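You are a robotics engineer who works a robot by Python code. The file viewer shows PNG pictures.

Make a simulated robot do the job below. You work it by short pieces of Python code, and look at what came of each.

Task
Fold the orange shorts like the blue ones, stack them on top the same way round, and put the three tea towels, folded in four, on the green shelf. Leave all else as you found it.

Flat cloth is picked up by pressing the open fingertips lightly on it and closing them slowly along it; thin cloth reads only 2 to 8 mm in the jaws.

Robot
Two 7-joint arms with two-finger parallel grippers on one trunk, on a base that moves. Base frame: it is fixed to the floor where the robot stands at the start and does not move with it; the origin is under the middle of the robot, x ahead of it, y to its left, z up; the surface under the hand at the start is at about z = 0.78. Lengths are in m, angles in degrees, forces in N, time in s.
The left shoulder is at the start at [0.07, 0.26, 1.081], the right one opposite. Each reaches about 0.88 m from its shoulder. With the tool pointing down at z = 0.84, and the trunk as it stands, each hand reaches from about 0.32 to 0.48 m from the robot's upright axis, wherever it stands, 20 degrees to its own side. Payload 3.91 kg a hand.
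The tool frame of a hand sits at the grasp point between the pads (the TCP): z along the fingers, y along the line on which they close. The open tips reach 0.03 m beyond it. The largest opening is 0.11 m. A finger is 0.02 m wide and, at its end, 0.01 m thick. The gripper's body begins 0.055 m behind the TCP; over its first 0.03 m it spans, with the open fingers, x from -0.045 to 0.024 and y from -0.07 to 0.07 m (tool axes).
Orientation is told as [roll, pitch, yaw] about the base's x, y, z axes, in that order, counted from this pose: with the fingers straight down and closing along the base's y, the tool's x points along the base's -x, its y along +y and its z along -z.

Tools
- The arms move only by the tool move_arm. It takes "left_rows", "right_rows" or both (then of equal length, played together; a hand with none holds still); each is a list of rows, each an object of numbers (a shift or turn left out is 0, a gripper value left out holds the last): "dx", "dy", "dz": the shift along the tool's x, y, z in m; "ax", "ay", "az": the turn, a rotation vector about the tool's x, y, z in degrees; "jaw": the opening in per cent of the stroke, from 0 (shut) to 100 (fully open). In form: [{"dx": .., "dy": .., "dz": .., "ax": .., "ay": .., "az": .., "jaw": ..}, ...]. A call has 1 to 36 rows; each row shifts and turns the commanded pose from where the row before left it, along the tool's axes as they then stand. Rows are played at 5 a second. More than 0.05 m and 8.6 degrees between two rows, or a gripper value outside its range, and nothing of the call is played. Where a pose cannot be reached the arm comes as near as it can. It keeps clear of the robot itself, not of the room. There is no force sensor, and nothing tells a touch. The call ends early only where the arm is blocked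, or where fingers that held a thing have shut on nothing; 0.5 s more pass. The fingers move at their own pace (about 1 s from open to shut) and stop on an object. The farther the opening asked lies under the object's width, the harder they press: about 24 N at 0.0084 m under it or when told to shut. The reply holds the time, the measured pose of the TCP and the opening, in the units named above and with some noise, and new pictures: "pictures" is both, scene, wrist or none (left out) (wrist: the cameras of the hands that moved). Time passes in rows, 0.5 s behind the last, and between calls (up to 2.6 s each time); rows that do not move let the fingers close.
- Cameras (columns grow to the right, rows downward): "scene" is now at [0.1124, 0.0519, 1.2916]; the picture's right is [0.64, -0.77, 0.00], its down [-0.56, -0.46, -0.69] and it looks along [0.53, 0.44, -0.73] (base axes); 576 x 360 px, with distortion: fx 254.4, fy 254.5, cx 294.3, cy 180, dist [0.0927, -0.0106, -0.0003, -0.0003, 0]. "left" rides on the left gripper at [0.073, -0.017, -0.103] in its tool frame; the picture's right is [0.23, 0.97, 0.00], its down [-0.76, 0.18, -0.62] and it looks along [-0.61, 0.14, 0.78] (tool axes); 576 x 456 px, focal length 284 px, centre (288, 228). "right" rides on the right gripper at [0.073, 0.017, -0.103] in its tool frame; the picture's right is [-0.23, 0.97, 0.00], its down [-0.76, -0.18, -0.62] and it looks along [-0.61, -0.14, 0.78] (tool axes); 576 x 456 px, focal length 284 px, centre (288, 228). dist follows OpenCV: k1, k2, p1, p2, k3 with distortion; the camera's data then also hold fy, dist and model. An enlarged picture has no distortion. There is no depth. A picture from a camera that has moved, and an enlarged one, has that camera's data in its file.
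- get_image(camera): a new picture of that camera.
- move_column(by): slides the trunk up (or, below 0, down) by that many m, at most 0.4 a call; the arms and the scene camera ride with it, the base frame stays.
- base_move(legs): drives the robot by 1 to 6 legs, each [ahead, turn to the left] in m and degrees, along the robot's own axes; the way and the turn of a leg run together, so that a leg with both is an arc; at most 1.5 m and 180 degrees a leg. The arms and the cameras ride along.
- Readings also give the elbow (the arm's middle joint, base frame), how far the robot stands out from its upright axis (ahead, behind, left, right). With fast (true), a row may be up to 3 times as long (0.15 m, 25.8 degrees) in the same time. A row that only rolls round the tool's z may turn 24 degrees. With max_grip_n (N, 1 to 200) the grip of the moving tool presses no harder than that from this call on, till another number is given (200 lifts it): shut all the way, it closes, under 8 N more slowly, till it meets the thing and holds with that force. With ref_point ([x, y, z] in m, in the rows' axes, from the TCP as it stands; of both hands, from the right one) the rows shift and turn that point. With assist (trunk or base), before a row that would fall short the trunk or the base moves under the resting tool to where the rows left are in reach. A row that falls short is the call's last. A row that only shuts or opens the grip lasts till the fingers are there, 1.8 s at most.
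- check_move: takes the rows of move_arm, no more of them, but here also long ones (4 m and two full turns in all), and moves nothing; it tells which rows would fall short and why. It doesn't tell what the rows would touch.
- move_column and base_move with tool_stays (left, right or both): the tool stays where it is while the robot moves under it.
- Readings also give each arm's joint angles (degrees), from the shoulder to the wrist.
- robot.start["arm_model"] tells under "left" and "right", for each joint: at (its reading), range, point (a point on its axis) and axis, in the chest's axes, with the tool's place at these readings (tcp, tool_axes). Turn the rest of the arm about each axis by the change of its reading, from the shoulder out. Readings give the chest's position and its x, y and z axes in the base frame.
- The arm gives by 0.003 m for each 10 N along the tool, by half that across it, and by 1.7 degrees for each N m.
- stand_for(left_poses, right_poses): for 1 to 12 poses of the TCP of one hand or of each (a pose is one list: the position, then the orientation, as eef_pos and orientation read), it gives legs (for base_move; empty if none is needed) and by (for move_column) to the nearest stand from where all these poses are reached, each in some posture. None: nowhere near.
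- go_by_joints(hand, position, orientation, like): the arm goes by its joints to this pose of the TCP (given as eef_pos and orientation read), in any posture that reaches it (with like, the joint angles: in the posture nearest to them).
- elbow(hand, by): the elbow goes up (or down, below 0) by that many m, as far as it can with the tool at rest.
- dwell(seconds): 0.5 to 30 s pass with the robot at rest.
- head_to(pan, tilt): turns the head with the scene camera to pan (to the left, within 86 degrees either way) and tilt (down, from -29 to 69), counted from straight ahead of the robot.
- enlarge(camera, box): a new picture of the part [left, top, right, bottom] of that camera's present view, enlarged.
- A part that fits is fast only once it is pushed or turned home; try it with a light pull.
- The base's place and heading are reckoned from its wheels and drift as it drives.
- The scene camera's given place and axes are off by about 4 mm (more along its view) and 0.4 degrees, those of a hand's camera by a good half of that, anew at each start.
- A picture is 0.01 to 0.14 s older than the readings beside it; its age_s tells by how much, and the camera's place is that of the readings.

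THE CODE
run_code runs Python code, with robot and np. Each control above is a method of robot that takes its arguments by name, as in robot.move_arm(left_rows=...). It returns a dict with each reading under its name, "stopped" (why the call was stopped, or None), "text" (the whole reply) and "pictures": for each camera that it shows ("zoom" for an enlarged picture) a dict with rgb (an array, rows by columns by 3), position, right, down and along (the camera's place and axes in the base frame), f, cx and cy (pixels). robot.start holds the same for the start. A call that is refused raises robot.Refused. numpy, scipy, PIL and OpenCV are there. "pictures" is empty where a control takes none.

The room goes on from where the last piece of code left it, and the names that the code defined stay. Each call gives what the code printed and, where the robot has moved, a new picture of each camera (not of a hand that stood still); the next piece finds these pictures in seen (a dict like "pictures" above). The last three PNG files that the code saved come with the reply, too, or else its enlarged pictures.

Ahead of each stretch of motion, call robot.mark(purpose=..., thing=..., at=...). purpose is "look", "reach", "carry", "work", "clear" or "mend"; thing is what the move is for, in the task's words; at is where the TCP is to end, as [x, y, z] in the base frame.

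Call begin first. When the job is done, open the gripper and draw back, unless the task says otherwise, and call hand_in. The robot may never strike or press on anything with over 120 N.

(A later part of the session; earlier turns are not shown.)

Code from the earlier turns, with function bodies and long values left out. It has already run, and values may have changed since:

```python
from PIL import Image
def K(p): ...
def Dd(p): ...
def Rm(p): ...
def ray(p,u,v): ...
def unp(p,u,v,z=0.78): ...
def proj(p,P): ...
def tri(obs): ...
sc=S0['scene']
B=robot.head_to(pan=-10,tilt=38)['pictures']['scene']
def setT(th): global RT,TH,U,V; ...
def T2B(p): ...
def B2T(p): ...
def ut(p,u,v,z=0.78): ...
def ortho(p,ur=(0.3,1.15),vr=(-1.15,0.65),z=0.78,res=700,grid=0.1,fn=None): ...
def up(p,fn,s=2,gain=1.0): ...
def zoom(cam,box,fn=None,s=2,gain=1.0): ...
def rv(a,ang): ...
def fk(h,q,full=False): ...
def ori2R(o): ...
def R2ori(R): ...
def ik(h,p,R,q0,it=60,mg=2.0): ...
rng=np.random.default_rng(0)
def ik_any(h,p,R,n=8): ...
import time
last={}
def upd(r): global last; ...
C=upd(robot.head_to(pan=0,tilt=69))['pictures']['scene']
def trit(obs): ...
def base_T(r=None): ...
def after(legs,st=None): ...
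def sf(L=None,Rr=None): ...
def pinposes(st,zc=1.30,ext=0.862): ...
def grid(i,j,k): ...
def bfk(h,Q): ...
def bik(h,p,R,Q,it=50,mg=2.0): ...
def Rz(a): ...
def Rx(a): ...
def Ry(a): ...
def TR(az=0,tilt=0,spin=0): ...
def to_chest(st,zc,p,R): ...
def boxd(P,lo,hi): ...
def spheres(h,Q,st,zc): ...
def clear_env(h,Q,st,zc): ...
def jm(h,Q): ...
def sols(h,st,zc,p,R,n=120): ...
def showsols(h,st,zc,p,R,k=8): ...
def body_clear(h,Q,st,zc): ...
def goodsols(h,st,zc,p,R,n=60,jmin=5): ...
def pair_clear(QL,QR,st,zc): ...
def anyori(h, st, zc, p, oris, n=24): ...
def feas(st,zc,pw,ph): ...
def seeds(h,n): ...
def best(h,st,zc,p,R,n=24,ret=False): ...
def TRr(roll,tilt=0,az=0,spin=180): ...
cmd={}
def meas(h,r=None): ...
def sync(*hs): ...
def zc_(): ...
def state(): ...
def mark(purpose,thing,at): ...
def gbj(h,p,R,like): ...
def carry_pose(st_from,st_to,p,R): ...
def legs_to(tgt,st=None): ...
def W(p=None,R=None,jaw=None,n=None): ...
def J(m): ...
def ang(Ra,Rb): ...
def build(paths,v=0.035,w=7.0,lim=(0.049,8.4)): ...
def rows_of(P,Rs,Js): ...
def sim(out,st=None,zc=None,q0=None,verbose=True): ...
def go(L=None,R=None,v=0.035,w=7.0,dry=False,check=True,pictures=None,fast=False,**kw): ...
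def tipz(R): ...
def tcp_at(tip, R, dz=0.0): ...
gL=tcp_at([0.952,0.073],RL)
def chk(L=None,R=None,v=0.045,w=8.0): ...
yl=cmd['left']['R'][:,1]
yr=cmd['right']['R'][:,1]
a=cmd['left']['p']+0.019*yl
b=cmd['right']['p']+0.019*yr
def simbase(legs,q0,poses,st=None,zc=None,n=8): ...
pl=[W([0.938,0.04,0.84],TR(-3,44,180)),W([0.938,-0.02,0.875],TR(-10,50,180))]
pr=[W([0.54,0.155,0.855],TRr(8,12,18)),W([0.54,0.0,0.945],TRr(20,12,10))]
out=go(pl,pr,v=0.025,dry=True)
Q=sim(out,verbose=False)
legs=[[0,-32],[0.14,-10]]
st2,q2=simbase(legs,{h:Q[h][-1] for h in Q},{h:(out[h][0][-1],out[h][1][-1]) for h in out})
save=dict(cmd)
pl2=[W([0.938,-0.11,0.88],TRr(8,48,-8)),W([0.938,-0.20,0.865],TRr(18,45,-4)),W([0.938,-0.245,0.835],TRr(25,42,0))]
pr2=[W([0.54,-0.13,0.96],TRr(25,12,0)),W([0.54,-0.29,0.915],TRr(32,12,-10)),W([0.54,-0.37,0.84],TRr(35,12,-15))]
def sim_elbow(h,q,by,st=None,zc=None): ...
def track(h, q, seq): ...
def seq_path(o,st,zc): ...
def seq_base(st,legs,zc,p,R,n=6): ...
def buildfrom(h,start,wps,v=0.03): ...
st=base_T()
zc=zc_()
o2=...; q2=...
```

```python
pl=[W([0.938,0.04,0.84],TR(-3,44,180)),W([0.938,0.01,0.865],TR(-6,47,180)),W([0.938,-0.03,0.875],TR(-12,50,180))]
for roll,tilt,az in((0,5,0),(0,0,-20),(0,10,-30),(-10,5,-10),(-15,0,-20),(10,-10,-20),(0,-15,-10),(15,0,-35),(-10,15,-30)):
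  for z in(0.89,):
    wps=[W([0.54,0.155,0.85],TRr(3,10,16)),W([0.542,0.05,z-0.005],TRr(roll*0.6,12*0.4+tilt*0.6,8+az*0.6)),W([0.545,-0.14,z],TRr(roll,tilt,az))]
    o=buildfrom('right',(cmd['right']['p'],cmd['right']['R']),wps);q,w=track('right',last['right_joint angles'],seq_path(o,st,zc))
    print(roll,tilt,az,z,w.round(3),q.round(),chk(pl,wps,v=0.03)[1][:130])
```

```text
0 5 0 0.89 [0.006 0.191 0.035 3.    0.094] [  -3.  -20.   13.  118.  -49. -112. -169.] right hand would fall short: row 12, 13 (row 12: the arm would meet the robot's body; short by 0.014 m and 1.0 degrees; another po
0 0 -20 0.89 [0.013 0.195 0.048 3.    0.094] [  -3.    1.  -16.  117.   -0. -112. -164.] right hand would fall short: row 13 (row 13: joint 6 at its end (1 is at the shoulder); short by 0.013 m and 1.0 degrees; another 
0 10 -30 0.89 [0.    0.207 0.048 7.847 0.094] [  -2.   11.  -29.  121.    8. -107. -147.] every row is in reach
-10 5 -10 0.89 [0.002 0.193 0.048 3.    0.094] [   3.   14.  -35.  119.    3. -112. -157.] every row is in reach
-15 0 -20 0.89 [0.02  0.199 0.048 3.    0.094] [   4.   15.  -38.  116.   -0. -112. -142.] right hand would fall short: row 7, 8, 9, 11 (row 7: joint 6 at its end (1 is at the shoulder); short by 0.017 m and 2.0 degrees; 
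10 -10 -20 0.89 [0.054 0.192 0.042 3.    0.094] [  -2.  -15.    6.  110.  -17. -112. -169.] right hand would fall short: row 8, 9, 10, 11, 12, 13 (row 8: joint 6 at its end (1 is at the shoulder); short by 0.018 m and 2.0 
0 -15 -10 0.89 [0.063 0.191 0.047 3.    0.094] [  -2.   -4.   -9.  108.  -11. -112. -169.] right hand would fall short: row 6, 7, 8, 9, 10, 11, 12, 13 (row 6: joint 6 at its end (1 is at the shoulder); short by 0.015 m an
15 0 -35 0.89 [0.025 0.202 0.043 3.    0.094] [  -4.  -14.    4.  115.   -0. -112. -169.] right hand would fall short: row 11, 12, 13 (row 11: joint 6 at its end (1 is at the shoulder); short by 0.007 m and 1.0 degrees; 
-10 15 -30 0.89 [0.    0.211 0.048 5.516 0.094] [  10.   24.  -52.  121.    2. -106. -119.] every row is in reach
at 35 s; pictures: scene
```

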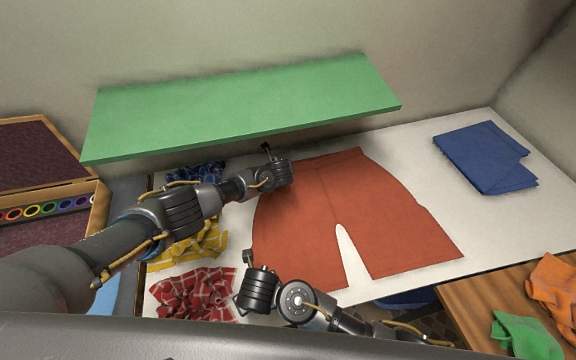

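```python
pl=[W([0.938,0.04,0.84],TR(-3,44,180)),W([0.938,0.01,0.862],TR(-6,48,180)),W([0.938,-0.03,0.87],TR(-10,52,180))]
pr=[W([0.54,0.155,0.85],TRr(2,12,15)),W([0.543,0.05,0.885],TRr(-3,15,-8)),W([0.547,-0.14,0.89],TRr(-5,17,-25))]
out=go(pl,pr,v=0.03,dry=True);Q=sim(out,verbose=False)
pl2=[W([0.938,-0.11,0.875],TRr(0,50,-8)),W([0.938,-0.20,0.86],TRr(5,48,-4)),W([0.938,-0.245,0.835],TRr(10,45,0))]
pr2=[W([0.545,-0.22,0.905],TRr(5,15,-22)),W([0.54,-0.32,0.88],TRr(18,12,-20)),W([0.54,-0.37,0.84],TRr(25,12,-20))]
for legs in([[0,-35]],[[0.06,-35]],[[0,-25],[0.08,-15]],[[0,-30],[0.12,-15]],[[0.1,-40]],[[0,-42],[0.1,0]]):
  for eb in(0,-0.04):
    print(legs,eb)
    for h,p2 in(('left',pl2),('right',pr2)):
        q=Q[h][-1];pe,Re=out[h][0][-1],out[h][1][-1]
        if h=='left' and eb: q=sim_elbow(h,q,eb)
        s,st2=seq_base(st,legs,zc,pe,Re);q,w=track(h,q,s)
        o=buildfrom(h,(pe,Re),p2);q2,w2=track(h,q,seq_path(o,st2,zc))
        if h=='left' or not eb: print('   ',h,st2.round(2),w.round(3),q.round(),w2.round(3),q2.round())
```

```text
rows 13
 sim left ikerr 0.0002 shelf 0.036 tab 0.048 body 0.063 jm 25 qend [ 50.   2. -83.  50.   4. -55. -94.]
 sim right ikerr 0.0001 shelf 0.212 tab 0.073 body 0.047 jm 9 qend [   4.   23.  -45.  123.    5. -101. -132.]
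 sim pair min 0.079 at 1/14, after start 0.086
check: every row is in reach
[[0, -35]] 0
    left [  0.25   0.15 -54.5 ] [ 0.    -0.052  0.081 33.883  0.098] [ 33.  49. -74.  92.  14. -75. -83.] [ 0.016 -0.048  0.068  3.     0.078] [ 57.  -5. -60.   5.  -0. -52. -91.]
    right [  0.25   0.15 -54.5 ] [ 0.     0.218  0.041 14.054  0.144] [  17.   -4.  -57.   97.   -6.  -95. -147.] [0.01  0.212 0.016 3.    0.08 ] [  44.  -10.   13.   32.  -45.  -83. -169.]
[[0, -35]] -0.04
    left [  0.25   0.15 -54.5 ] [ 0.     0.019  0.058 27.715  0.098] [  17.   38.  -51.   89.   44.  -68. -127.] [ 0.059  0.023  0.069 17.42   0.071] [ 52.   3. -60.  19.   0. -63. -91.]
[[0.06, -35]] 0
    left [  0.3    0.11 -54.5 ] [ 0.    -0.056  0.083 33.094  0.098] [ 40.  52. -95. 101.  28. -82. -80.] [ 0.    -0.06   0.078 30.242  0.062] [ 44.  10. -60.  43.   8. -78. -94.]
    right [  0.3    0.11 -54.5 ] [ 0.     0.218  0.055 13.764  0.144] [  14.    2.  -63.  107.   -7.  -98. -139.] [0.029 0.212 0.017 3.    0.08 ] [  31.  -17.   27.   57.  -55. -101. -169.]
[[0.06, -35]] -0.04
    left [  0.3    0.11 -54.5 ] [ 0.    -0.038  0.059 15.893  0.098] [  20.   42.  -70.   97.   68.  -74. -134.] [ 0.    -0.032  0.06  17.179  0.062] [  41.    3.  -51.   35.   37.  -70. -125.]
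[[0, -25], [0.08, -15]] 0
    left [  0.3    0.09 -59.5 ] [ 0.    -0.056  0.076 31.41   0.098] [  44.   59. -111.  106.   38.  -83.  -75.] [ 0.    -0.06   0.102 27.576  0.063] [ 36.  22. -57.  61.  14. -85. -97.]
    right [  0.3    0.09 -59.5 ] [ 0.     0.218  0.046 13.917  0.144] [  16.   -2.  -70.  104.   -6.  -98. -138.] [0.036 0.212 0.016 3.    0.08 ] [  29.  -20.   19.   57.  -52.  -99. -169.]
[[0, -25], [0.08, -15]] -0.04
    left [  0.3    0.09 -59.5 ] [ 0.    -0.056  0.053  7.802  0.098] [  12.   49.  -68.  102.   76.  -72. -135.] [ 0.    -0.047  0.08   7.201  0.063] [  34.   13.  -51.   52.   51.  -78. -135.]
[[0, -30], [0.12, -15]] 0
    left [  0.32   0.05 -64.5 ] [ 0.004 -0.053  0.079  3.     0.059] [  61.   60. -144.  113.   33.  -87.  -48.] [ 0.    -0.06   0.127 18.676  0.063] [  28.   32.  -57.   77.   24.  -92. -100.]
    right [  0.32   0.05 -64.5 ] [ 0.     0.218  0.042 13.981  0.144] [  16.   -4.  -78.  104.   -6.  -99. -134.] [0.045 0.212 0.017 3.    0.075] [  31.  -20.   14.   49.  -80.  -95. -141.]
[[0, -30], [0.12, -15]] -0.04
    left [  0.32   0.05 -64.5 ] [ 0.001 -0.056  0.056  3.     0.098] [ -11.   46.  -44.  109.   81.  -63. -147.] [ 0.013 -0.     0.08   3.     0.062] [  24.   13.  -37.   62.   81.  -70. -169.]
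[[0.1, -40]] 0
    left [  0.33   0.09 -59.5 ] [ 0.    -0.054  0.087 20.74   0.068] [  53.   55. -126.  109.   40.  -88.  -68.] [ 0.    -0.06   0.097 23.879  0.063] [  35.   20.  -61.   63.   25.  -88. -104.]
    right [  0.33   0.09 -59.5 ] [ 0.     0.218  0.055 13.638  0.144] [  14.    1.  -69.  108.   -9.  -99. -136.] [0.04  0.212 0.017 3.    0.076] [  28.  -20.   24.   60.  -57. -102. -169.]
[[0.1, -40]] -0.04
    left [  0.33   0.09 -59.5 ] [ 0.009 -0.04   0.063  3.     0.097] [  -1.   36.  -44.  105.   81.  -63. -159.] [0.01  0.041 0.056 3.    0.063] [  32.    4.  -39.   48.   70.  -66. -159.]
[[0, -42], [0.1, 0]] 0
    left [  0.3    0.06 -61.5 ] [ 0.    -0.052  0.085 23.121  0.093] [  48.   61. -124.  108.   52.  -82.  -78.] [ 0.    -0.06   0.115 26.244  0.063] [  32.   27.  -56.   69.   20.  -88. -101.]
    right [  0.3    0.06 -61.5 ] [ 0.     0.218  0.031 14.168  0.144] [  16.   -4.  -76.  102.   -5.  -98. -136.] [0.04  0.212 0.016 3.    0.078] [  31.  -20.   16.   52.  -68.  -96. -152.]
[[0, -42], [0.1, 0]] -0.04
    left [  0.3    0.06 -61.5 ] [ 0.    -0.06   0.061  8.045  0.098] [   3.   52.  -62.  105.   76.  -70. -134.] [ 0.    -0.052  0.091  4.157  0.063] [  30.   18.  -51.   60.   60.  -80. -142.]
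at 35 s; pictures: scene
```

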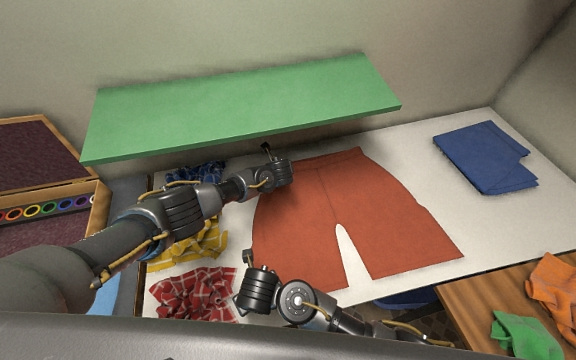

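```python
def seq_col(st,z0,z1,p,R,n=4): return [(st,z,p,R) for z in np.linspace(z0,z1,n+1)[1:]]
def runplan(h,stages,q=None,st=None,zc=None,pose=None,log=False):
    q=np.array(last[h+'_joint angles'] if q is None else q,float);st=np.array(base_T() if st is None else st,float);zc=zc_() if zc is None else zc
    pose=pose or (cmd[h]['p'],cmd[h]['R']);W_=np.array([0,9,9,99,9.])
    for s in stages:
        if s[0]=='arm':
            if h not in s[1]: continue
            o=buildfrom(h,pose,s[1][h],0.04);q,w=track(h,q,seq_path(o,st,zc));pose=(o[0][-1],o[1][-1])
        elif s[0]=='elbow':
            if s[1]!=h or not s[2]: continue
            q=sim_elbow(h,q,s[2]);q,w=track(h,q,[(st,zc,*pose)])
        elif s[0]=='stay':
            sq,st=seq_base(st,s[1],zc,*pose,n=5);q,w=track(h,q,sq)
        elif s[0]=='ride':
            sq,st2=seq_base(st,s[1],zc,*pose,n=5);q,w=track(h,q,[(x[0],zc,*carry_pose(st,x[0],*pose)) for x in sq]);pose=carry_pose(st,st2,*pose);st=st2
        elif s[0]=='col':
            if not s[1]: continue
            q,w=track(h,q,seq_col(st,zc,zc+s[1],*pose));zc+=s[1]
        if log: print('   ',h,s[0],st.round(2),round(zc,2),w.round(3),q.round(),'elb',spheres(h,q,st,zc)[0][0,5].round(2))
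        W_=np.r_[max(W_[0],w[0]),np.minimum(W_[1:],w[1:])]
    return W_,q,st,zc,pose
def score(w): return min(-w[0]*3000+25,(w[1]-0.01)*600,(w[2]-0.02)*500,w[3],(w[4]-0.005)*700)
def plan1(x):
    tl,azl,azl2,eb,d,t,c1,c2,azr,rollr=x
    pl=[W([0.938,0.04,0.84],TR(azl*0.3,42+(tl-42)*0.3,180)),W([0.938,0.01,0.862],TR(azl*0.6,42+(tl-42)*0.7,180)),W([0.938,-0.03,0.87],TR(azl,tl,180))]
    pr=[W([0.54,0.155,0.85],TRr(2,12,15)),W([0.543,0.05,0.88],TRr(-3,15,-8)),W([0.552,-0.17,0.88],TRr(-5,17,-25))]
    pl2=[W([0.938,-0.12,0.872],TR((azl+azl2)/2,tl,180)),W([0.938,-0.20,0.86],TR(azl2,tl-3,180)),W([0.938,-0.245,0.835],TR(azl2,tl-6,180))]
    pr2=[W([0.548,-0.24,0.895],TRr(rollr*0.3,15,(azr-25)/2)),W([0.54,-0.32,0.875],TRr(rollr*0.7,15,azr)),W([0.54,-0.37,0.84],TRr(rollr,15,azr))]
    return [('arm',dict(left=pl,right=pr)),('col',c1),('elbow','left',eb),('stay',[[d,t]]),('col',c2),('arm',dict(left=pl2,right=pr2))]
t0=time.time();res=[]
while time.time()-t0<50:
    x=[rng.uniform(50,70),rng.uniform(-25,0),rng.uniform(-25,0),rng.choice([0,0,-0.03]),rng.uniform(0,0.06),rng.uniform(-36,-18),rng.choice([0,-0.04,-0.08]),rng.choice([0,-0.05,-0.1]),rng.uniform(-45,-20),rng.uniform(0,20)]
    P=plan1(x);a=score(runplan('left',P)[0])
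    if a<3: continue
    res.append((min(a,score(runplan('right',P)[0])),a,np.round(x,2)))
res.sort(key=lambda r:-r[0]);print(len(res))
for r_ in res[:6]:print(r_)
if res:
    for h in('left','right'):runplan(h,plan1(res[0][2]),log=True)
```

```text
28
(np.float64(3.0), np.float64(3.0), array([ 69.47,  -8.18, -17.06,  -0.03,   0.02, -26.89,   0.  ,  -0.05, -41.82,   8.  ]))
(np.float64(3.0), np.float64(6.680564035245151), array([ 68.46, -11.11,  -4.82,  -0.03,   0.02, -22.29,   0.  ,  -0.05, -42.44,   9.78]))
(np.float64(3.0), np.float64(6.229410719219711), array([ 66.47,  -6.27,  -6.92,  -0.03,   0.03, -26.29,   0.  ,   0.  , -24.96,   3.78]))
(np.float64(3.0), np.float64(3.0), array([ 67.17,  -3.6 , -20.91,  -0.03,   0.03, -27.71,   0.  ,   0.  , -24.77,  10.29]))
(np.float64(3.0), np.float64(4.3690908114268705), array([ 59.62,  -5.9 , -13.2 ,  -0.03,   0.02, -23.05,   0.  ,  -0.05, -37.97,   7.08]))
(np.float64(3.0), np.float64(3.0), array([ 66.95,  -3.59,  -7.49,  -0.03,   0.02, -35.86,   0.  ,  -0.05, -39.01,   5.14]))
    left arm [  0.25   0.15 -19.5 ] 1.35 [ 0.     0.056  0.05  19.47   0.06 ] [  50.   -4. -106.   39.   26.  -55.  -88.] elb [0.65 0.23 1.1 ]
    left elbow [  0.25   0.15 -19.5 ] 1.35 [ 0.     0.083  0.032 14.604  0.077] [  41.   -8.  -80.   31.   41.  -38. -119.] elb [0.61 0.21 1.08]
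    left stay [  0.27   0.14 -46.39] 1.35 [ 0.     0.039  0.047 10.033  0.075] [  29.   26.  -79.   71.   74.  -58. -136.] elb [0.73 0.24 1.05]
    left col [  0.27   0.14 -46.39] 1.3 [0.    0.039 0.11  3.    0.066] [  26.   26.  -66.   82.   81.  -55. -156.] elb [0.72 0.24 0.99]
    left arm [  0.27   0.14 -46.39] 1.3 [0.    0.081 0.052 6.832 0.05 ] [  41.    0.  -58.   36.   40.  -43. -130.] elb [0.67 0.06 1.03]
    right arm [  0.25   0.15 -19.5 ] 1.35 [ 0.     0.213  0.049 10.208  0.094] [   1.   22.  -38.  121.    8.  -98. -141.] elb [ 0.22 -0.25  1.  ]
    right stay [  0.27   0.14 -46.39] 1.35 [ 0.     0.217  0.062 17.436  0.134] [  14.    4.  -52.  104.   -2.  -95. -148.] elb [ 0.2  -0.17  0.99]
    right col [  0.27   0.14 -46.39] 1.3 [ 0.     0.217  0.057 11.269  0.101] [  15.    2.  -49.  111.   -2. -104. -150.] elb [ 0.22 -0.17  0.94]
    right arm [  0.27   0.14 -46.39] 1.3 [0.    0.216 0.035 3.    0.097] [  19.   -9.   -1.   88.  -12.  -98. -169.] elb [ 0.28 -0.16  0.96]
at 35 s; pictures: none, as the robot has not moved
```

```python
x=[66,-6,-8,-0.03,0.025,-26,0,0,-32,4]
P=plan1(x)
for h in('left','right'):runplan(h,P,log=True)
mark('work','orange shorts',[0.938,-0.03,0.87])
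go(P[0][1]['left'],P[0][1]['right'],v=0.025);state()
```

```text
left arm [  0.25   0.15 -19.5 ] 1.35 [ 0.     0.055  0.051 19.701  0.061] [  50.   -3. -101.   40.   22.  -57.  -88.] elb [0.66 0.23 1.11]
    left elbow [  0.25   0.15 -19.5 ] 1.35 [ 0.     0.079  0.033 14.563  0.081] [  41.   -8.  -77.   33.   39.  -42. -120.] elb [0.61 0.21 1.08]
    left stay [  0.27   0.14 -45.5 ] 1.35 [ 0.     0.036  0.046 10.616  0.081] [  30.   25.  -78.   73.   73.  -62. -137.] elb [0.73 0.23 1.05]
    left arm [  0.27   0.14 -45.5 ] 1.35 [ 0.011  0.041  0.043 14.156  0.059] [ 52.  -5. -92.  16.   1. -53. -67.] elb [0.67 0.01 1.12]
    right arm [  0.25   0.15 -19.5 ] 1.35 [ 0.     0.213  0.049 10.208  0.094] [   1.   22.  -38.  121.    8.  -98. -141.] elb [ 0.22 -0.25  1.  ]
    right stay [  0.27   0.14 -45.5 ] 1.35 [ 0.     0.217  0.065 17.408  0.134] [  13.    5.  -52.  105.   -2.  -95. -147.] elb [ 0.2  -0.18  0.99]
    right arm [  0.27   0.14 -45.5 ] 1.35 [0.    0.215 0.044 3.    0.098] [  16.   -5.   -0.   84.  -23.  -88. -169.] elb [ 0.26 -0.17  1.  ]
t 38.7 base [  0.253   0.15  -19.4  ] zc 1.353 head [4.9, 55.0]
  left [ 0.9376 -0.0313  0.8703] dir [ 0.91 -0.09 -0.41] y [-0.1  -0.99  0.  ] open 0.0046 q [  50.   -4. -101.   39.   23.  -57.  -90.] elb [0.66 0.23 1.1 ] shelf 0.078 err [-0.4 -1.3  0.3]
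  right [ 0.5523 -0.1706  0.8801] dir [ 0.27 -0.2  -0.94] y [-0.42 -0.9   0.07] open 0.004 q [   0.   22.  -38.  121.    9.  -97. -143.] elb [ 0.22 -0.24  1.  ] shelf 0.220 err [ 0.3 -0.6  0.1]
at 39 s; pictures: scene, right, left
```

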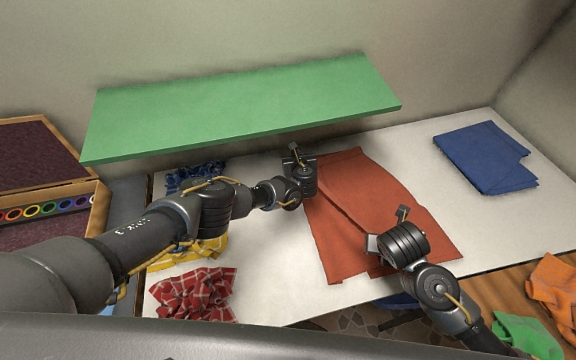

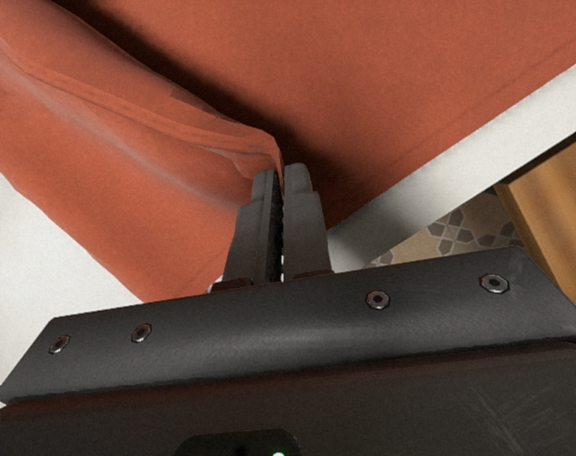

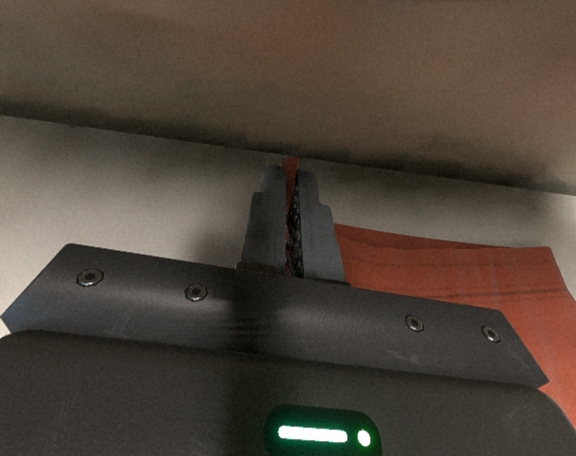

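```python
P2=[('elbow','left',-0.03),('stay',[[0.04,-27]]),('col',-0.03),P[5]]
for h in('left','right'):runplan(h,P2,log=True)
mark('work','orange shorts',cmd['left']['p'])
upd(robot.elbow(hand='left',by=-0.03));state()
w=runplan('left',P2[1:],log=True)[0]
assert w[1]>0.02
upd(robot.base_move(legs=[[0.04,-27]],tool_stays='both'));state()
za=zoom('scene',[150,100,390,300],'z1.png',2,1.1)
```

```text
left elbow [  0.25   0.15 -19.4 ] 1.35 [ 0.     0.079  0.03  13.421  0.081] [  41.  -10.  -74.   32.   40.  -39. -124.] elb [0.61 0.2  1.08]
    left stay [  0.29   0.13 -46.4 ] 1.35 [0.    0.039 0.044 5.249 0.081] [  26.   25.  -74.   76.   79.  -60. -144.] elb [0.73 0.23 1.04]
    left col [  0.29   0.13 -46.4 ] 1.32 [0.    0.04  0.103 3.    0.079] [  21.   23.  -60.   83.   81.  -54. -160.] elb [0.71 0.24 0.99]
    left arm [  0.29   0.13 -46.4 ] 1.32 [0.    0.077 0.039 5.019 0.054] [  43.   -8.  -52.   21.   44.  -42. -128.] elb [0.65 0.01 1.07]
    right stay [  0.29   0.13 -46.4 ] 1.35 [ 0.     0.217  0.068 17.382  0.134] [  13.    6.  -54.  107.   -1.  -96. -146.] elb [ 0.2  -0.19  0.99]
    right col [  0.29   0.13 -46.4 ] 1.32 [ 0.     0.217  0.064 13.818  0.118] [  13.    5.  -53.  111.   -1. -101. -147.] elb [ 0.21 -0.18  0.96]
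    right arm [  0.29   0.13 -46.4 ] 1.32 [0.    0.215 0.04  3.    0.098] [  15.   -8.    2.   91.  -26.  -94. -169.] elb [ 0.27 -0.16  0.97]
t 39.9 base [  0.253   0.15  -19.4  ] zc 1.352 head [4.9, 55.0]
  left [ 0.9376 -0.03    0.8701] dir [ 0.91 -0.09 -0.41] y [-0.1  -0.99 -0.  ] open 0.0046 q [  42.   -9.  -79.   32.   39.  -43. -119.] elb [0.61 0.21 1.08] shelf 0.079 err [-0.4  0.   0.1]
  right [ 0.5526 -0.1702  0.8799] dir [ 0.27 -0.2  -0.94] y [-0.42 -0.9   0.08] open 0.004 q [   0.   22.  -38.  121.    9.  -97. -143.] elb [ 0.22 -0.24  1.  ] shelf 0.220 err [ 0.6 -0.2 -0.1]
    left stay [  0.29   0.13 -46.4 ] 1.35 [0.    0.02  0.048 3.827 0.08 ] [  30.   27.  -82.   75.   80.  -64. -140.] elb [0.75 0.23 1.05]
    left col [  0.29   0.13 -46.4 ] 1.32 [0.    0.036 0.103 3.    0.079] [  21.   23.  -60.   83.   81.  -54. -160.] elb [0.71 0.24 0.99]
    left arm [  0.29   0.13 -46.4 ] 1.32 [0.    0.077 0.039 5.007 0.054] [  43.   -8.  -52.   22.   44.  -42. -129.] elb [0.65 0.01 1.07]
t 44.7 base [  0.288   0.129 -46.4  ] zc 1.352 head [4.9, 55.0]
  left [ 0.9371 -0.0302  0.8698] dir [ 0.91 -0.09 -0.41] y [-0.1  -0.99  0.  ] open 0.0046 q [  29.   25.  -79.   75.   81.  -63. -143.] elb [0.74 0.23 1.04] shelf 0.029 err [-0.9 -0.2 -0.2]
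  right [ 0.5519 -0.1696  0.88  ] dir [ 0.26 -0.21 -0.94] y [-0.43 -0.9   0.08] open 0.004 q [  12.    7.  -54.  108.   -2.  -96. -145.] elb [ 0.2  -0.18  0.99] shelf 0.219 err [-0.1  0.4  0. ]
at 45 s; pictures: scene, z1.png
```

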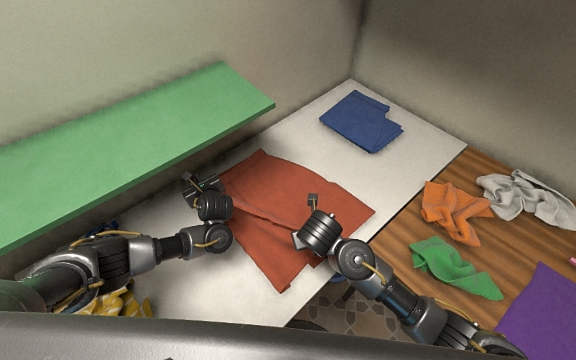

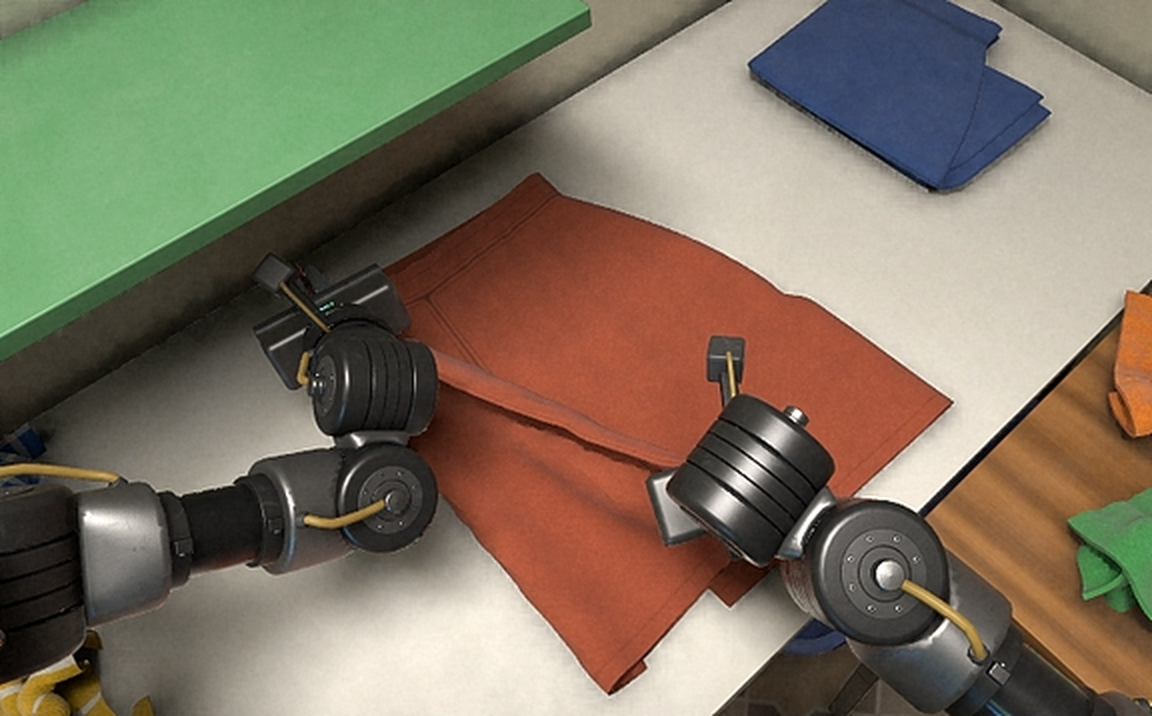

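```python
pl2=[W([0.936,-0.12,0.878],TR(-8,64,180)),W([0.934,-0.20,0.865],TR(-9,61,180)),W([0.934,-0.243,0.835],TR(-10,57,180))]
pr2=[W([0.55,-0.245,0.915],TRr(0,16,-28)),W([0.545,-0.325,0.89],TRr(3,15,-32)),W([0.54,-0.368,0.845],TRr(5,14,-32))]
out=go(pl2,pr2,v=0.025,dry=True)
```

```text
rows 11
 sim left ikerr 0.0002 shelf 0.027 tab 0.058 body 0.043 jm 4 qend [  44.   -6.  -62.   21.   32.  -46. -113.]
 sim right ikerr 0.0001 shelf 0.209 tab 0.103 body 0.041 jm 3 qend [  15.   -7.    2.   86.  -25.  -91. -169.]
 sim pair min 0.146 at 0/12, after start 0.153
check: every row is in reach
at 45 s; pictures: scene
```

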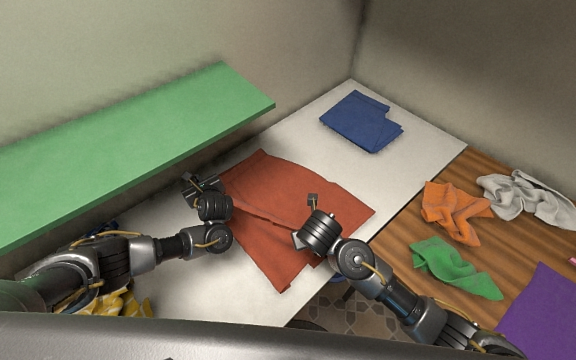

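```python
mark('work','orange shorts',[0.934,-0.243,0.835])
go(pl2,pr2,v=0.025);state()
za=zoom('scene',[190,120,400,290],'z1.png',2,1.1)
ortho(za,ur=(0.44,1.08),vr=(-0.52,0.1),z=0.79,res=1400,grid=0.05,fn='o1.png')
```

```text
t 48.0 base [  0.288   0.129 -46.4  ] zc 1.353 head [4.9, 55.0]
  left [ 0.9327 -0.2438  0.8352] dir [ 0.82 -0.14 -0.55] y [-0.17 -0.99 -0.  ] open 0.0046 q [  44.   -6.  -62.   20.   32.  -46. -112.] elb [0.66 0.02 1.1 ] shelf 0.089 err [-1.3 -0.8  0.2]
  right [ 0.5389 -0.3686  0.8465] dir [ 0.21 -0.05 -0.98] y [-0.53 -0.84 -0.07] open 0.004 q [  16.   -7.    4.   86.  -32.  -91. -164.] elb [ 0.27 -0.16  1.  ] shelf 0.279 err [-1.1 -0.6  1.5]
at 48 s; pictures: scene, right, left, z1.png, o1.png
```

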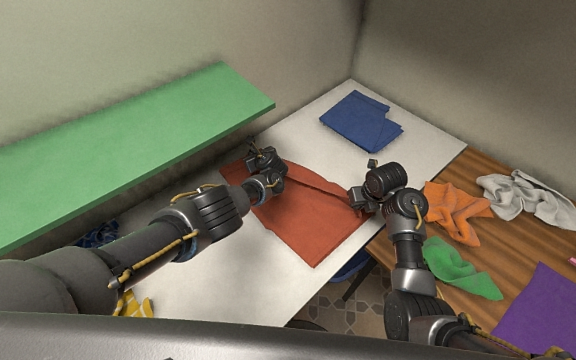

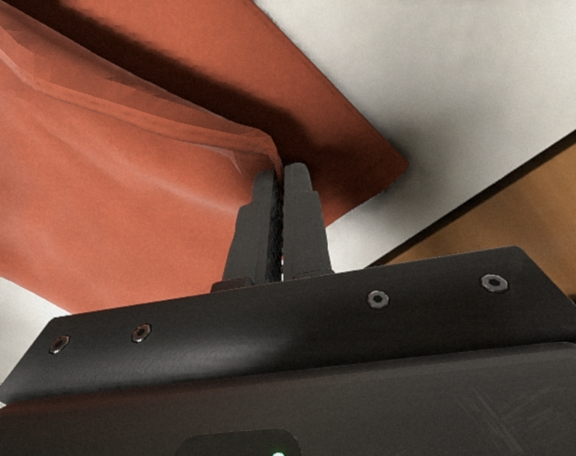

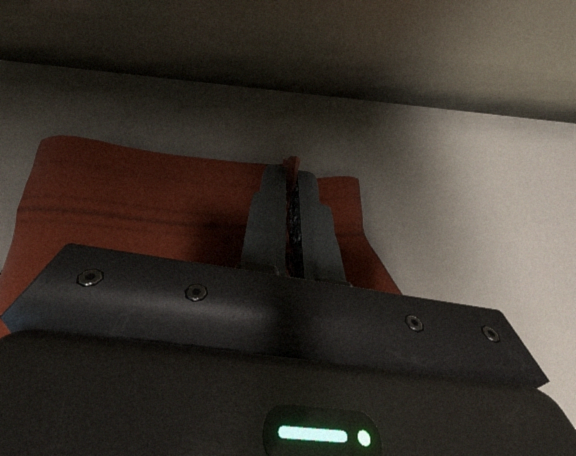

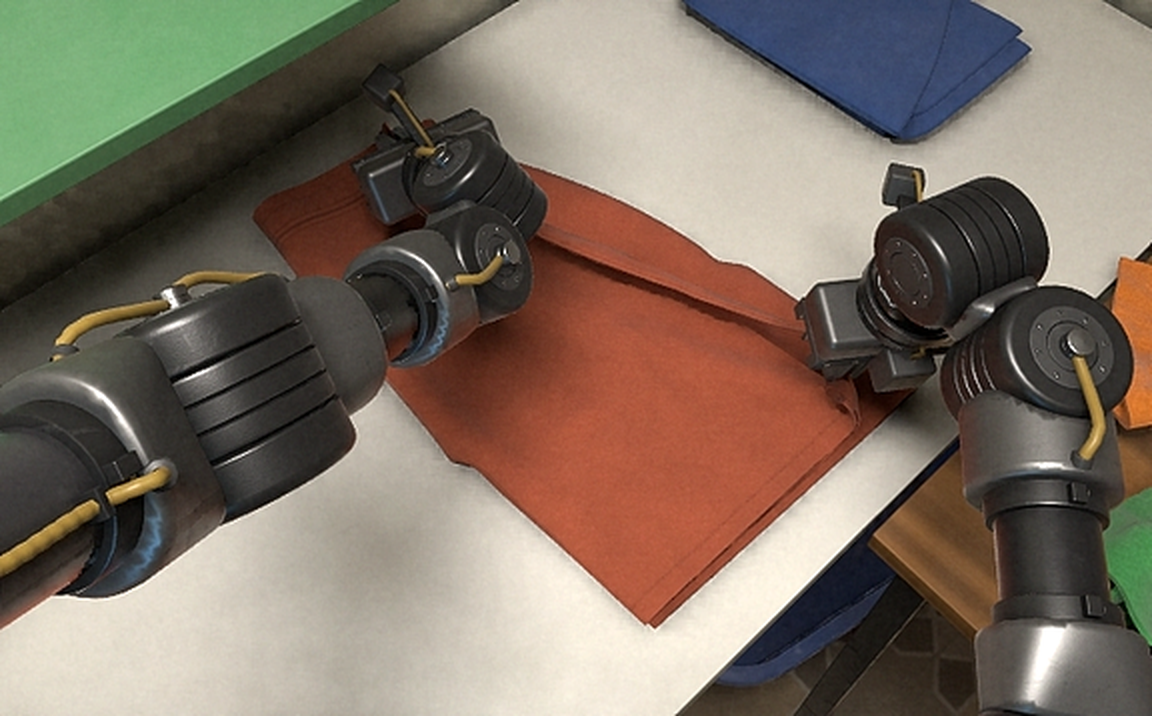

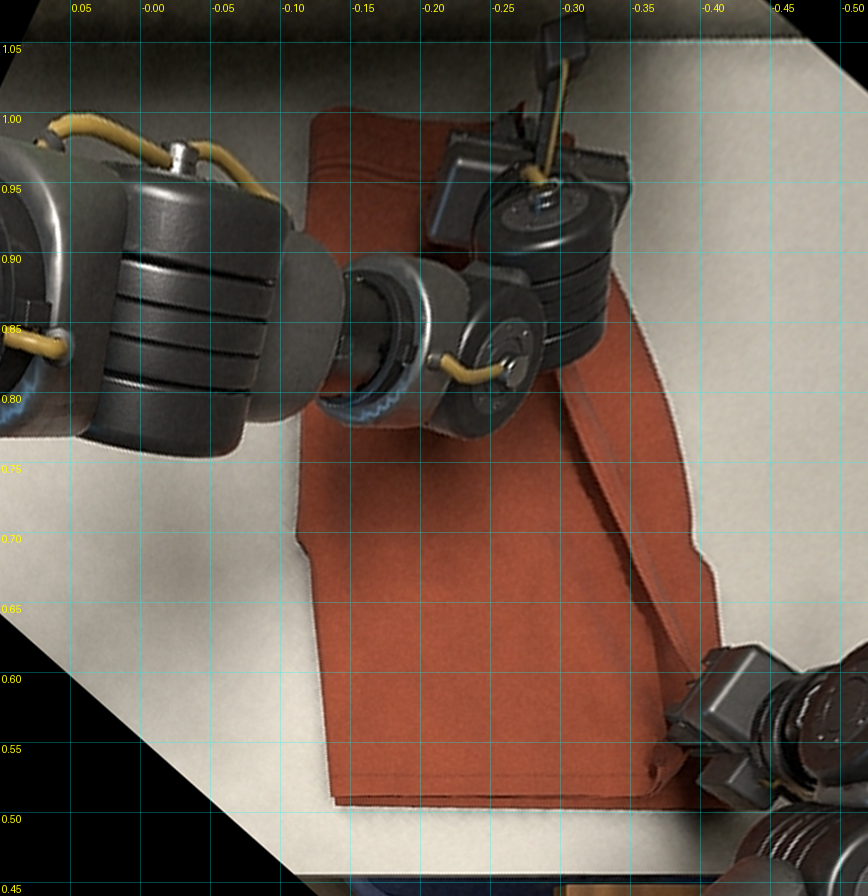

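```python
za=zoom('right',[0,0,420,330],'z1.png',2,1.1)
zb=zoom('scene',[280,160,376,220],'z2.png',2,1.3)
for roll in(15,25,35,45):
  for az in(-32,-50):
    print(roll,az,chk(None,[W([0.535,-0.385,0.83],TRr(roll,10,az))]))
for roll in(10,20,30):
  for az in(-10,-25):
    print('L',roll,az,chk([W([0.934,-0.25,0.83],TRr(roll,57,az))]))
```

```text
15 -32 (2, 'every row is in reach')
15 -50 (3, 'every row is in reach')
25 -32 (3, 'every row is in reach')
25 -50 (4, 'every row is in reach')
35 -32 (5, 'every row is in reach')
35 -50 (5, 'every row is in reach')
45 -32 (6, 'every row is in reach')
45 -50 (6, 'every row is in reach')
L 10 -10 (2, 'left hand would fall short: row 2 (row 2: the arm is stretched; short by 0.004 m and 2.0 degrees; the last pose is in reach with the trunk moved by -0.15 m; with assist the robot looks for a place from which the rows are in reach)')
L 10 -25 (3, 'every row is in reach')
L 20 -10 (3, 'left hand would fall short: row 2, 3 (row 2: the arm is stretched; short by 0.003 m and 4.0 degrees; the last pose is in reach with the trunk moved by -0.15 m; with assist the robot looks for a place from which the rows are in reach)')
L 20 -25 (4, 'every row is in reach')
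L 30 -10 (4, 'left hand would fall short: row 2, 3, 4 (row 2: the arm is stretched; short by 0.003 m and 5.0 degrees; the last pose is in reach with the trunk moved by -0.2 m; with assist the robot looks for a place from which the rows are in reach)')
L 30 -25 (5, 'left hand would fall short: row 5 (row 5: the arm is stretched; short by 0.002 m and 3.0 degrees; the last pose is in reach with the trunk moved by -0.15 m; with assist the robot looks for a place from which the rows are in reach)')
at 49 s; pictures: scene, z1.png, z2.png
```

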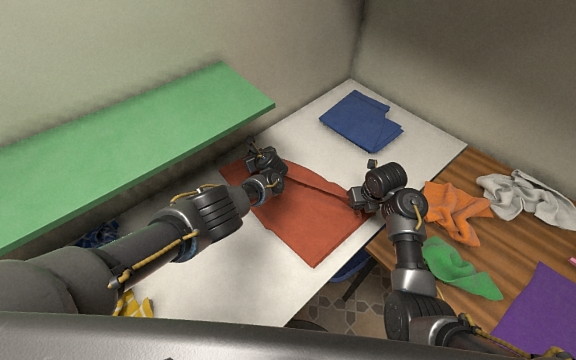

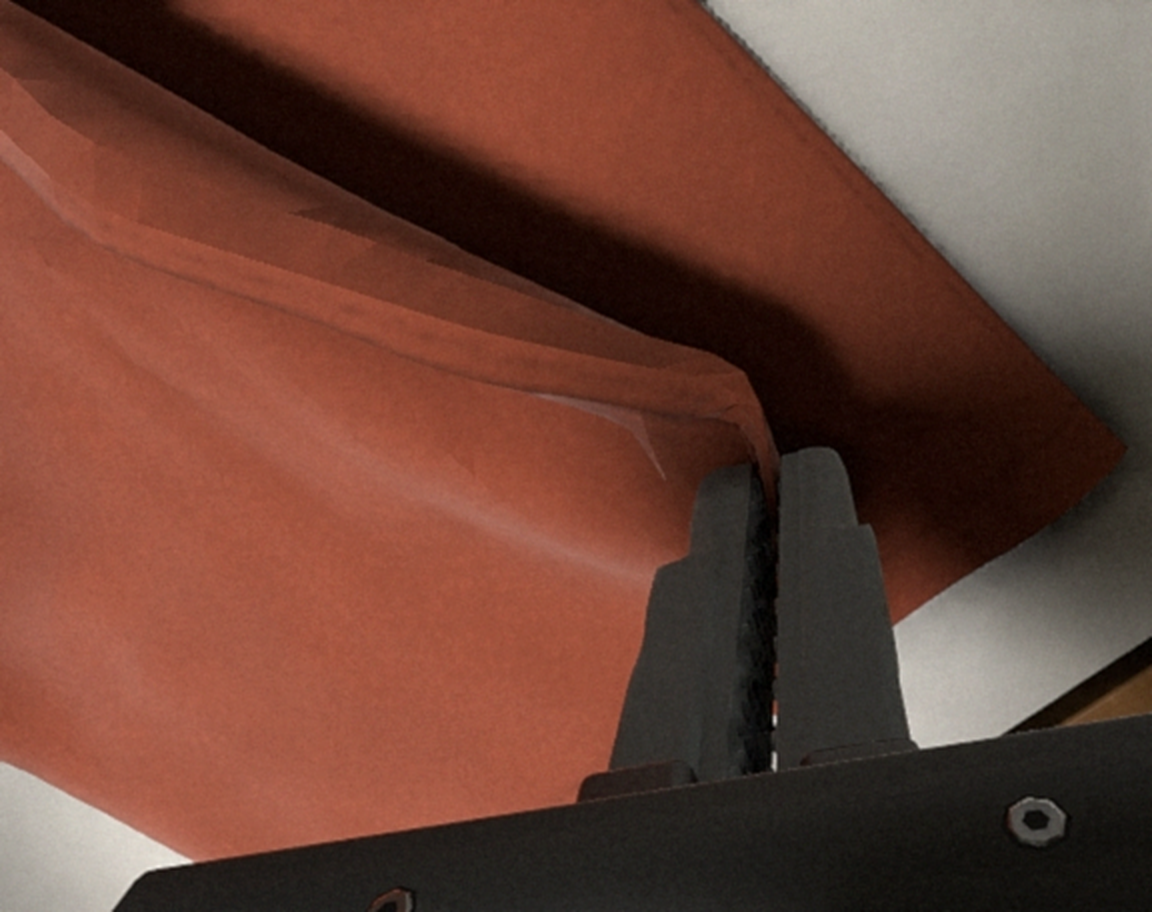

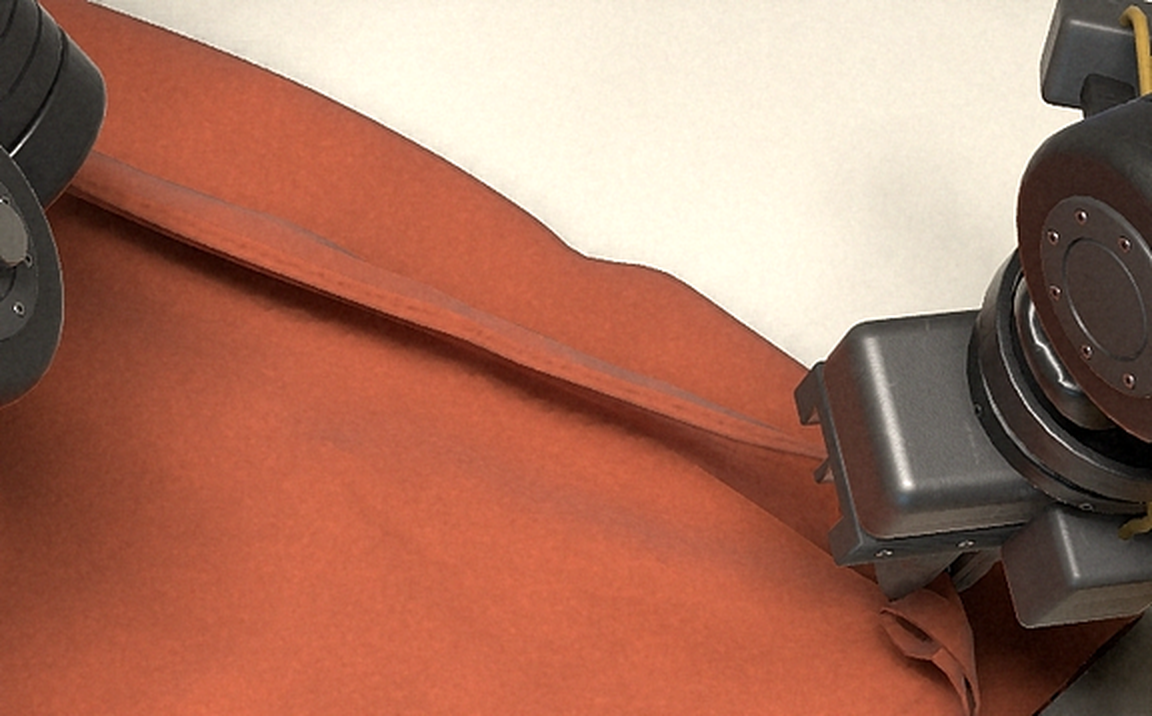

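```python
mark('work','orange shorts',[0.934,-0.25,0.83])
pl=[W([0.934,-0.25,0.83],TRr(18,57,-24))];pr=[W([0.533,-0.394,0.833],TRr(42,10,-28))]
go(pl,pr,v=0.02,w=7)
mark('clear','orange shorts',[0.89,-0.24,0.885])
pl=[W([0.934,-0.255,0.835],jaw=J(0.05),n=3),W([0.89,-0.245,0.885],TRr(8,55,-18),J(0.06),n=4)];pr=[W([0.533,-0.405,0.838],jaw=J(0.05),n=3),W([0.53,-0.44,0.89],TRr(25,10,-35),J(0.06),n=4)]
go(pl,pr);state()
za=zoom('scene',[190,120,400,290],'z1.png',2,1.1)
ortho(za,ur=(0.44,1.08),vr=(-0.52,0.1),z=0.79,res=1400,grid=0.05,fn='o1.png')
```

```text
t 53.1 base [  0.288   0.129 -46.4  ] zc 1.352 head [4.9, 55.0]
  left [ 0.8896 -0.2454  0.8852] dir [ 0.78 -0.17 -0.61] y [-0.3  -0.94 -0.13] open 0.0602 q [  41.    4.  -68.   54.   40.  -69. -133.] elb [0.7  0.07 1.07] shelf 0.050 err [-0.4 -0.4  0.2]
  right [ 0.5284 -0.4397  0.8916] dir [ 0.15  0.32 -0.94] y [-0.58 -0.74 -0.34] open 0.0604 q [  46.   -7.   51.   44.  -84. -116. -134.] elb [ 0.36 -0.29  1.1 ] shelf 0.307 err [-1.6  0.3  1.6]
at 53 s; pictures: scene, right, left, z1.png, o1.png
```

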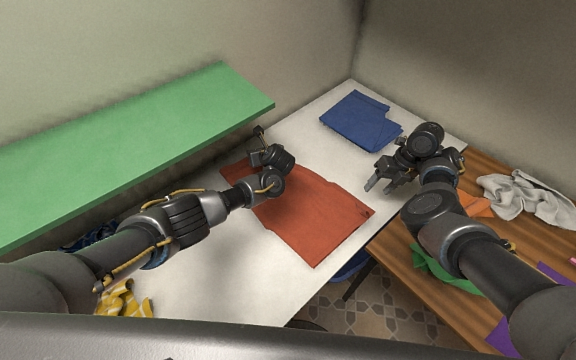

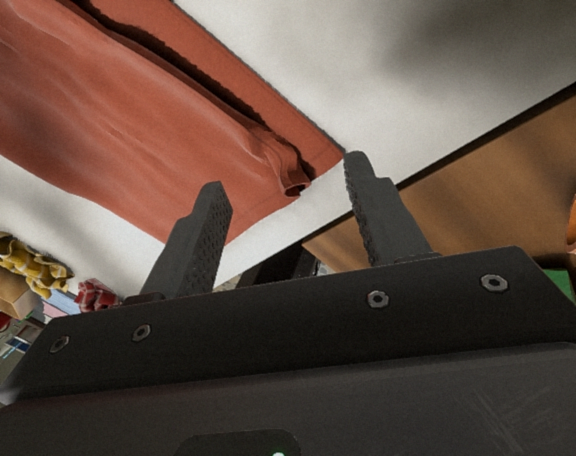

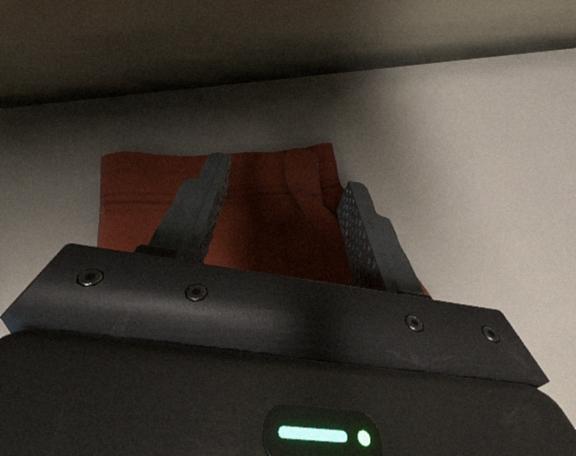

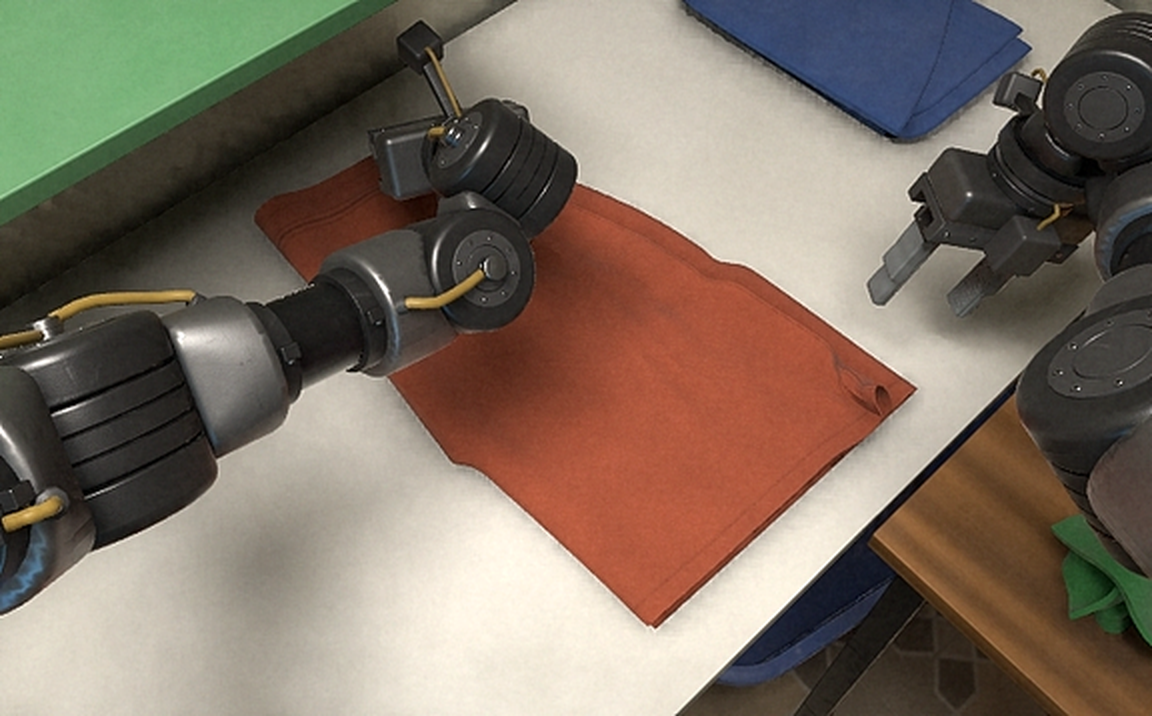

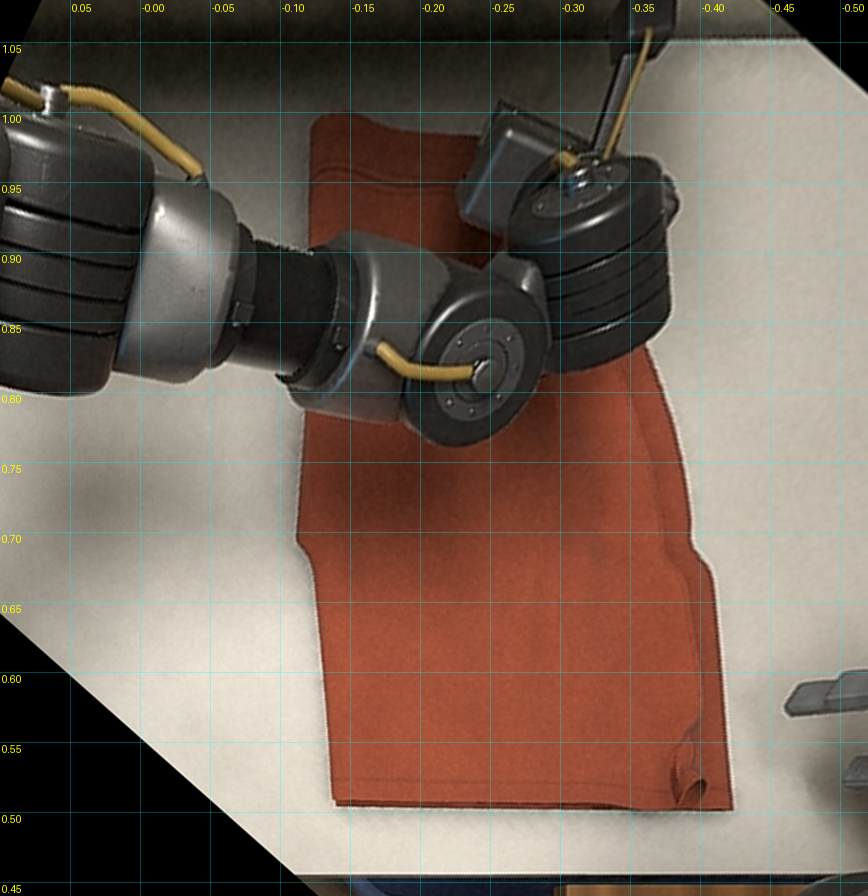

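```python
def TS(h,az=0,tilt=0,lean=0): return Rz(az)@Rx(lean)@TR(0,tilt,90 if h=='left' else -90)
print(TS('left',0,0).round(2))
# basket rim and table leg
print('rim',[ut(sc,u_,v_,z) for z in (0.2,0.3) for u_,v_ in((335,262),(338,280),(348,292),(362,298))])
sc3=seen['scene'];up(zoom('scene',[290,230,410,330]),'z1.png',2,2.2)
o1=ortho(sc,ur=(0.3,0.9),vr=(-0.7,-0.1),z=0.25,res=600);o2=ortho(B,ur=(0.3,0.9),vr=(-0.7,-0.1),z=0.25,res=600);o3=ortho(C,ur=(0.3,0.9),vr=(-0.7,-0.1),z=0.25,res=600);o4=ortho(sc3,ur=(0.3,0.9),vr=(-0.7,-0.1),z=0.25,res=600)
Image.fromarray(np.clip(np.hstack([np.array(o) for o in(o1,o2,o3,o4)])*1.8,0,255).astype(np.uint8)).save('o1.png')
st=base_T()
for zc in(1.16,1.2,1.25):
    for lean in(0,-15):
        print(zc,lean,[ (round(a,0),None if b is None else b.round().tolist()) for a,b in(best('left',st,zc,[0.71,-0.135,0.81],TS('left',0,0,lean),60,True),best('right',st,zc,[0.71,-0.37,0.81],TS('right',0,0,lean),60,True))])
```

```text
[[-0.  1.  0.]
 [ 1.  0.  0.]
 [ 0.  0. -1.]]
rim [array([ 0.6209, -0.2735,  0.2   ]), array([ 0.5417, -0.2695,  0.2   ]), array([ 0.4908, -0.2997,  0.2   ]), array([ 0.464, -0.35 ,  0.2  ]), array([ 0.5747, -0.2523,  0.3   ]), array([ 0.5027, -0.2487,  0.3   ]), array([ 0.4565, -0.2761,  0.3   ]), array([ 0.4322, -0.3218,  0.3   ])]
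1.16 0 [(np.float64(-45.0), [84.0, 18.0, -98.0, 101.0, -81.0, -8.0, 129.0]), (np.float64(9.0), [63.0, -14.0, -3.0, 28.0, -64.0, -94.0, -59.0])]
1.16 -15 [(np.float64(-26.0), [72.0, 27.0, -82.0, 111.0, -83.0, -25.0, 126.0]), (np.float64(11.0), [48.0, -12.0, -33.0, 60.0, 9.0, -103.0, -113.0])]
1.2 0 [(-99, None), (np.float64(10.0), [60.0, -13.0, -10.0, 28.0, -54.0, -88.0, -67.0])]
1.2 -15 [(np.float64(2.0), [12.0, -16.0, -0.0, 111.0, -15.0, -113.0, -28.0]), (np.float64(12.0), [61.0, -11.0, -33.0, 32.0, -66.0, -80.0, -43.0])]
1.25 0 [(-99, None), (np.float64(10.0), [56.0, -13.0, -14.0, 26.0, -35.0, -82.0, -83.0])]
1.25 -15 [(np.float64(11.0), [9.0, -10.0, -9.0, 106.0, 1.0, -104.0, -35.0]), (np.float64(12.0), [54.0, -11.0, -34.0, 36.0, -43.0, -81.0, -64.0])]
at 53 s; pictures: z1.png, o1.png
```

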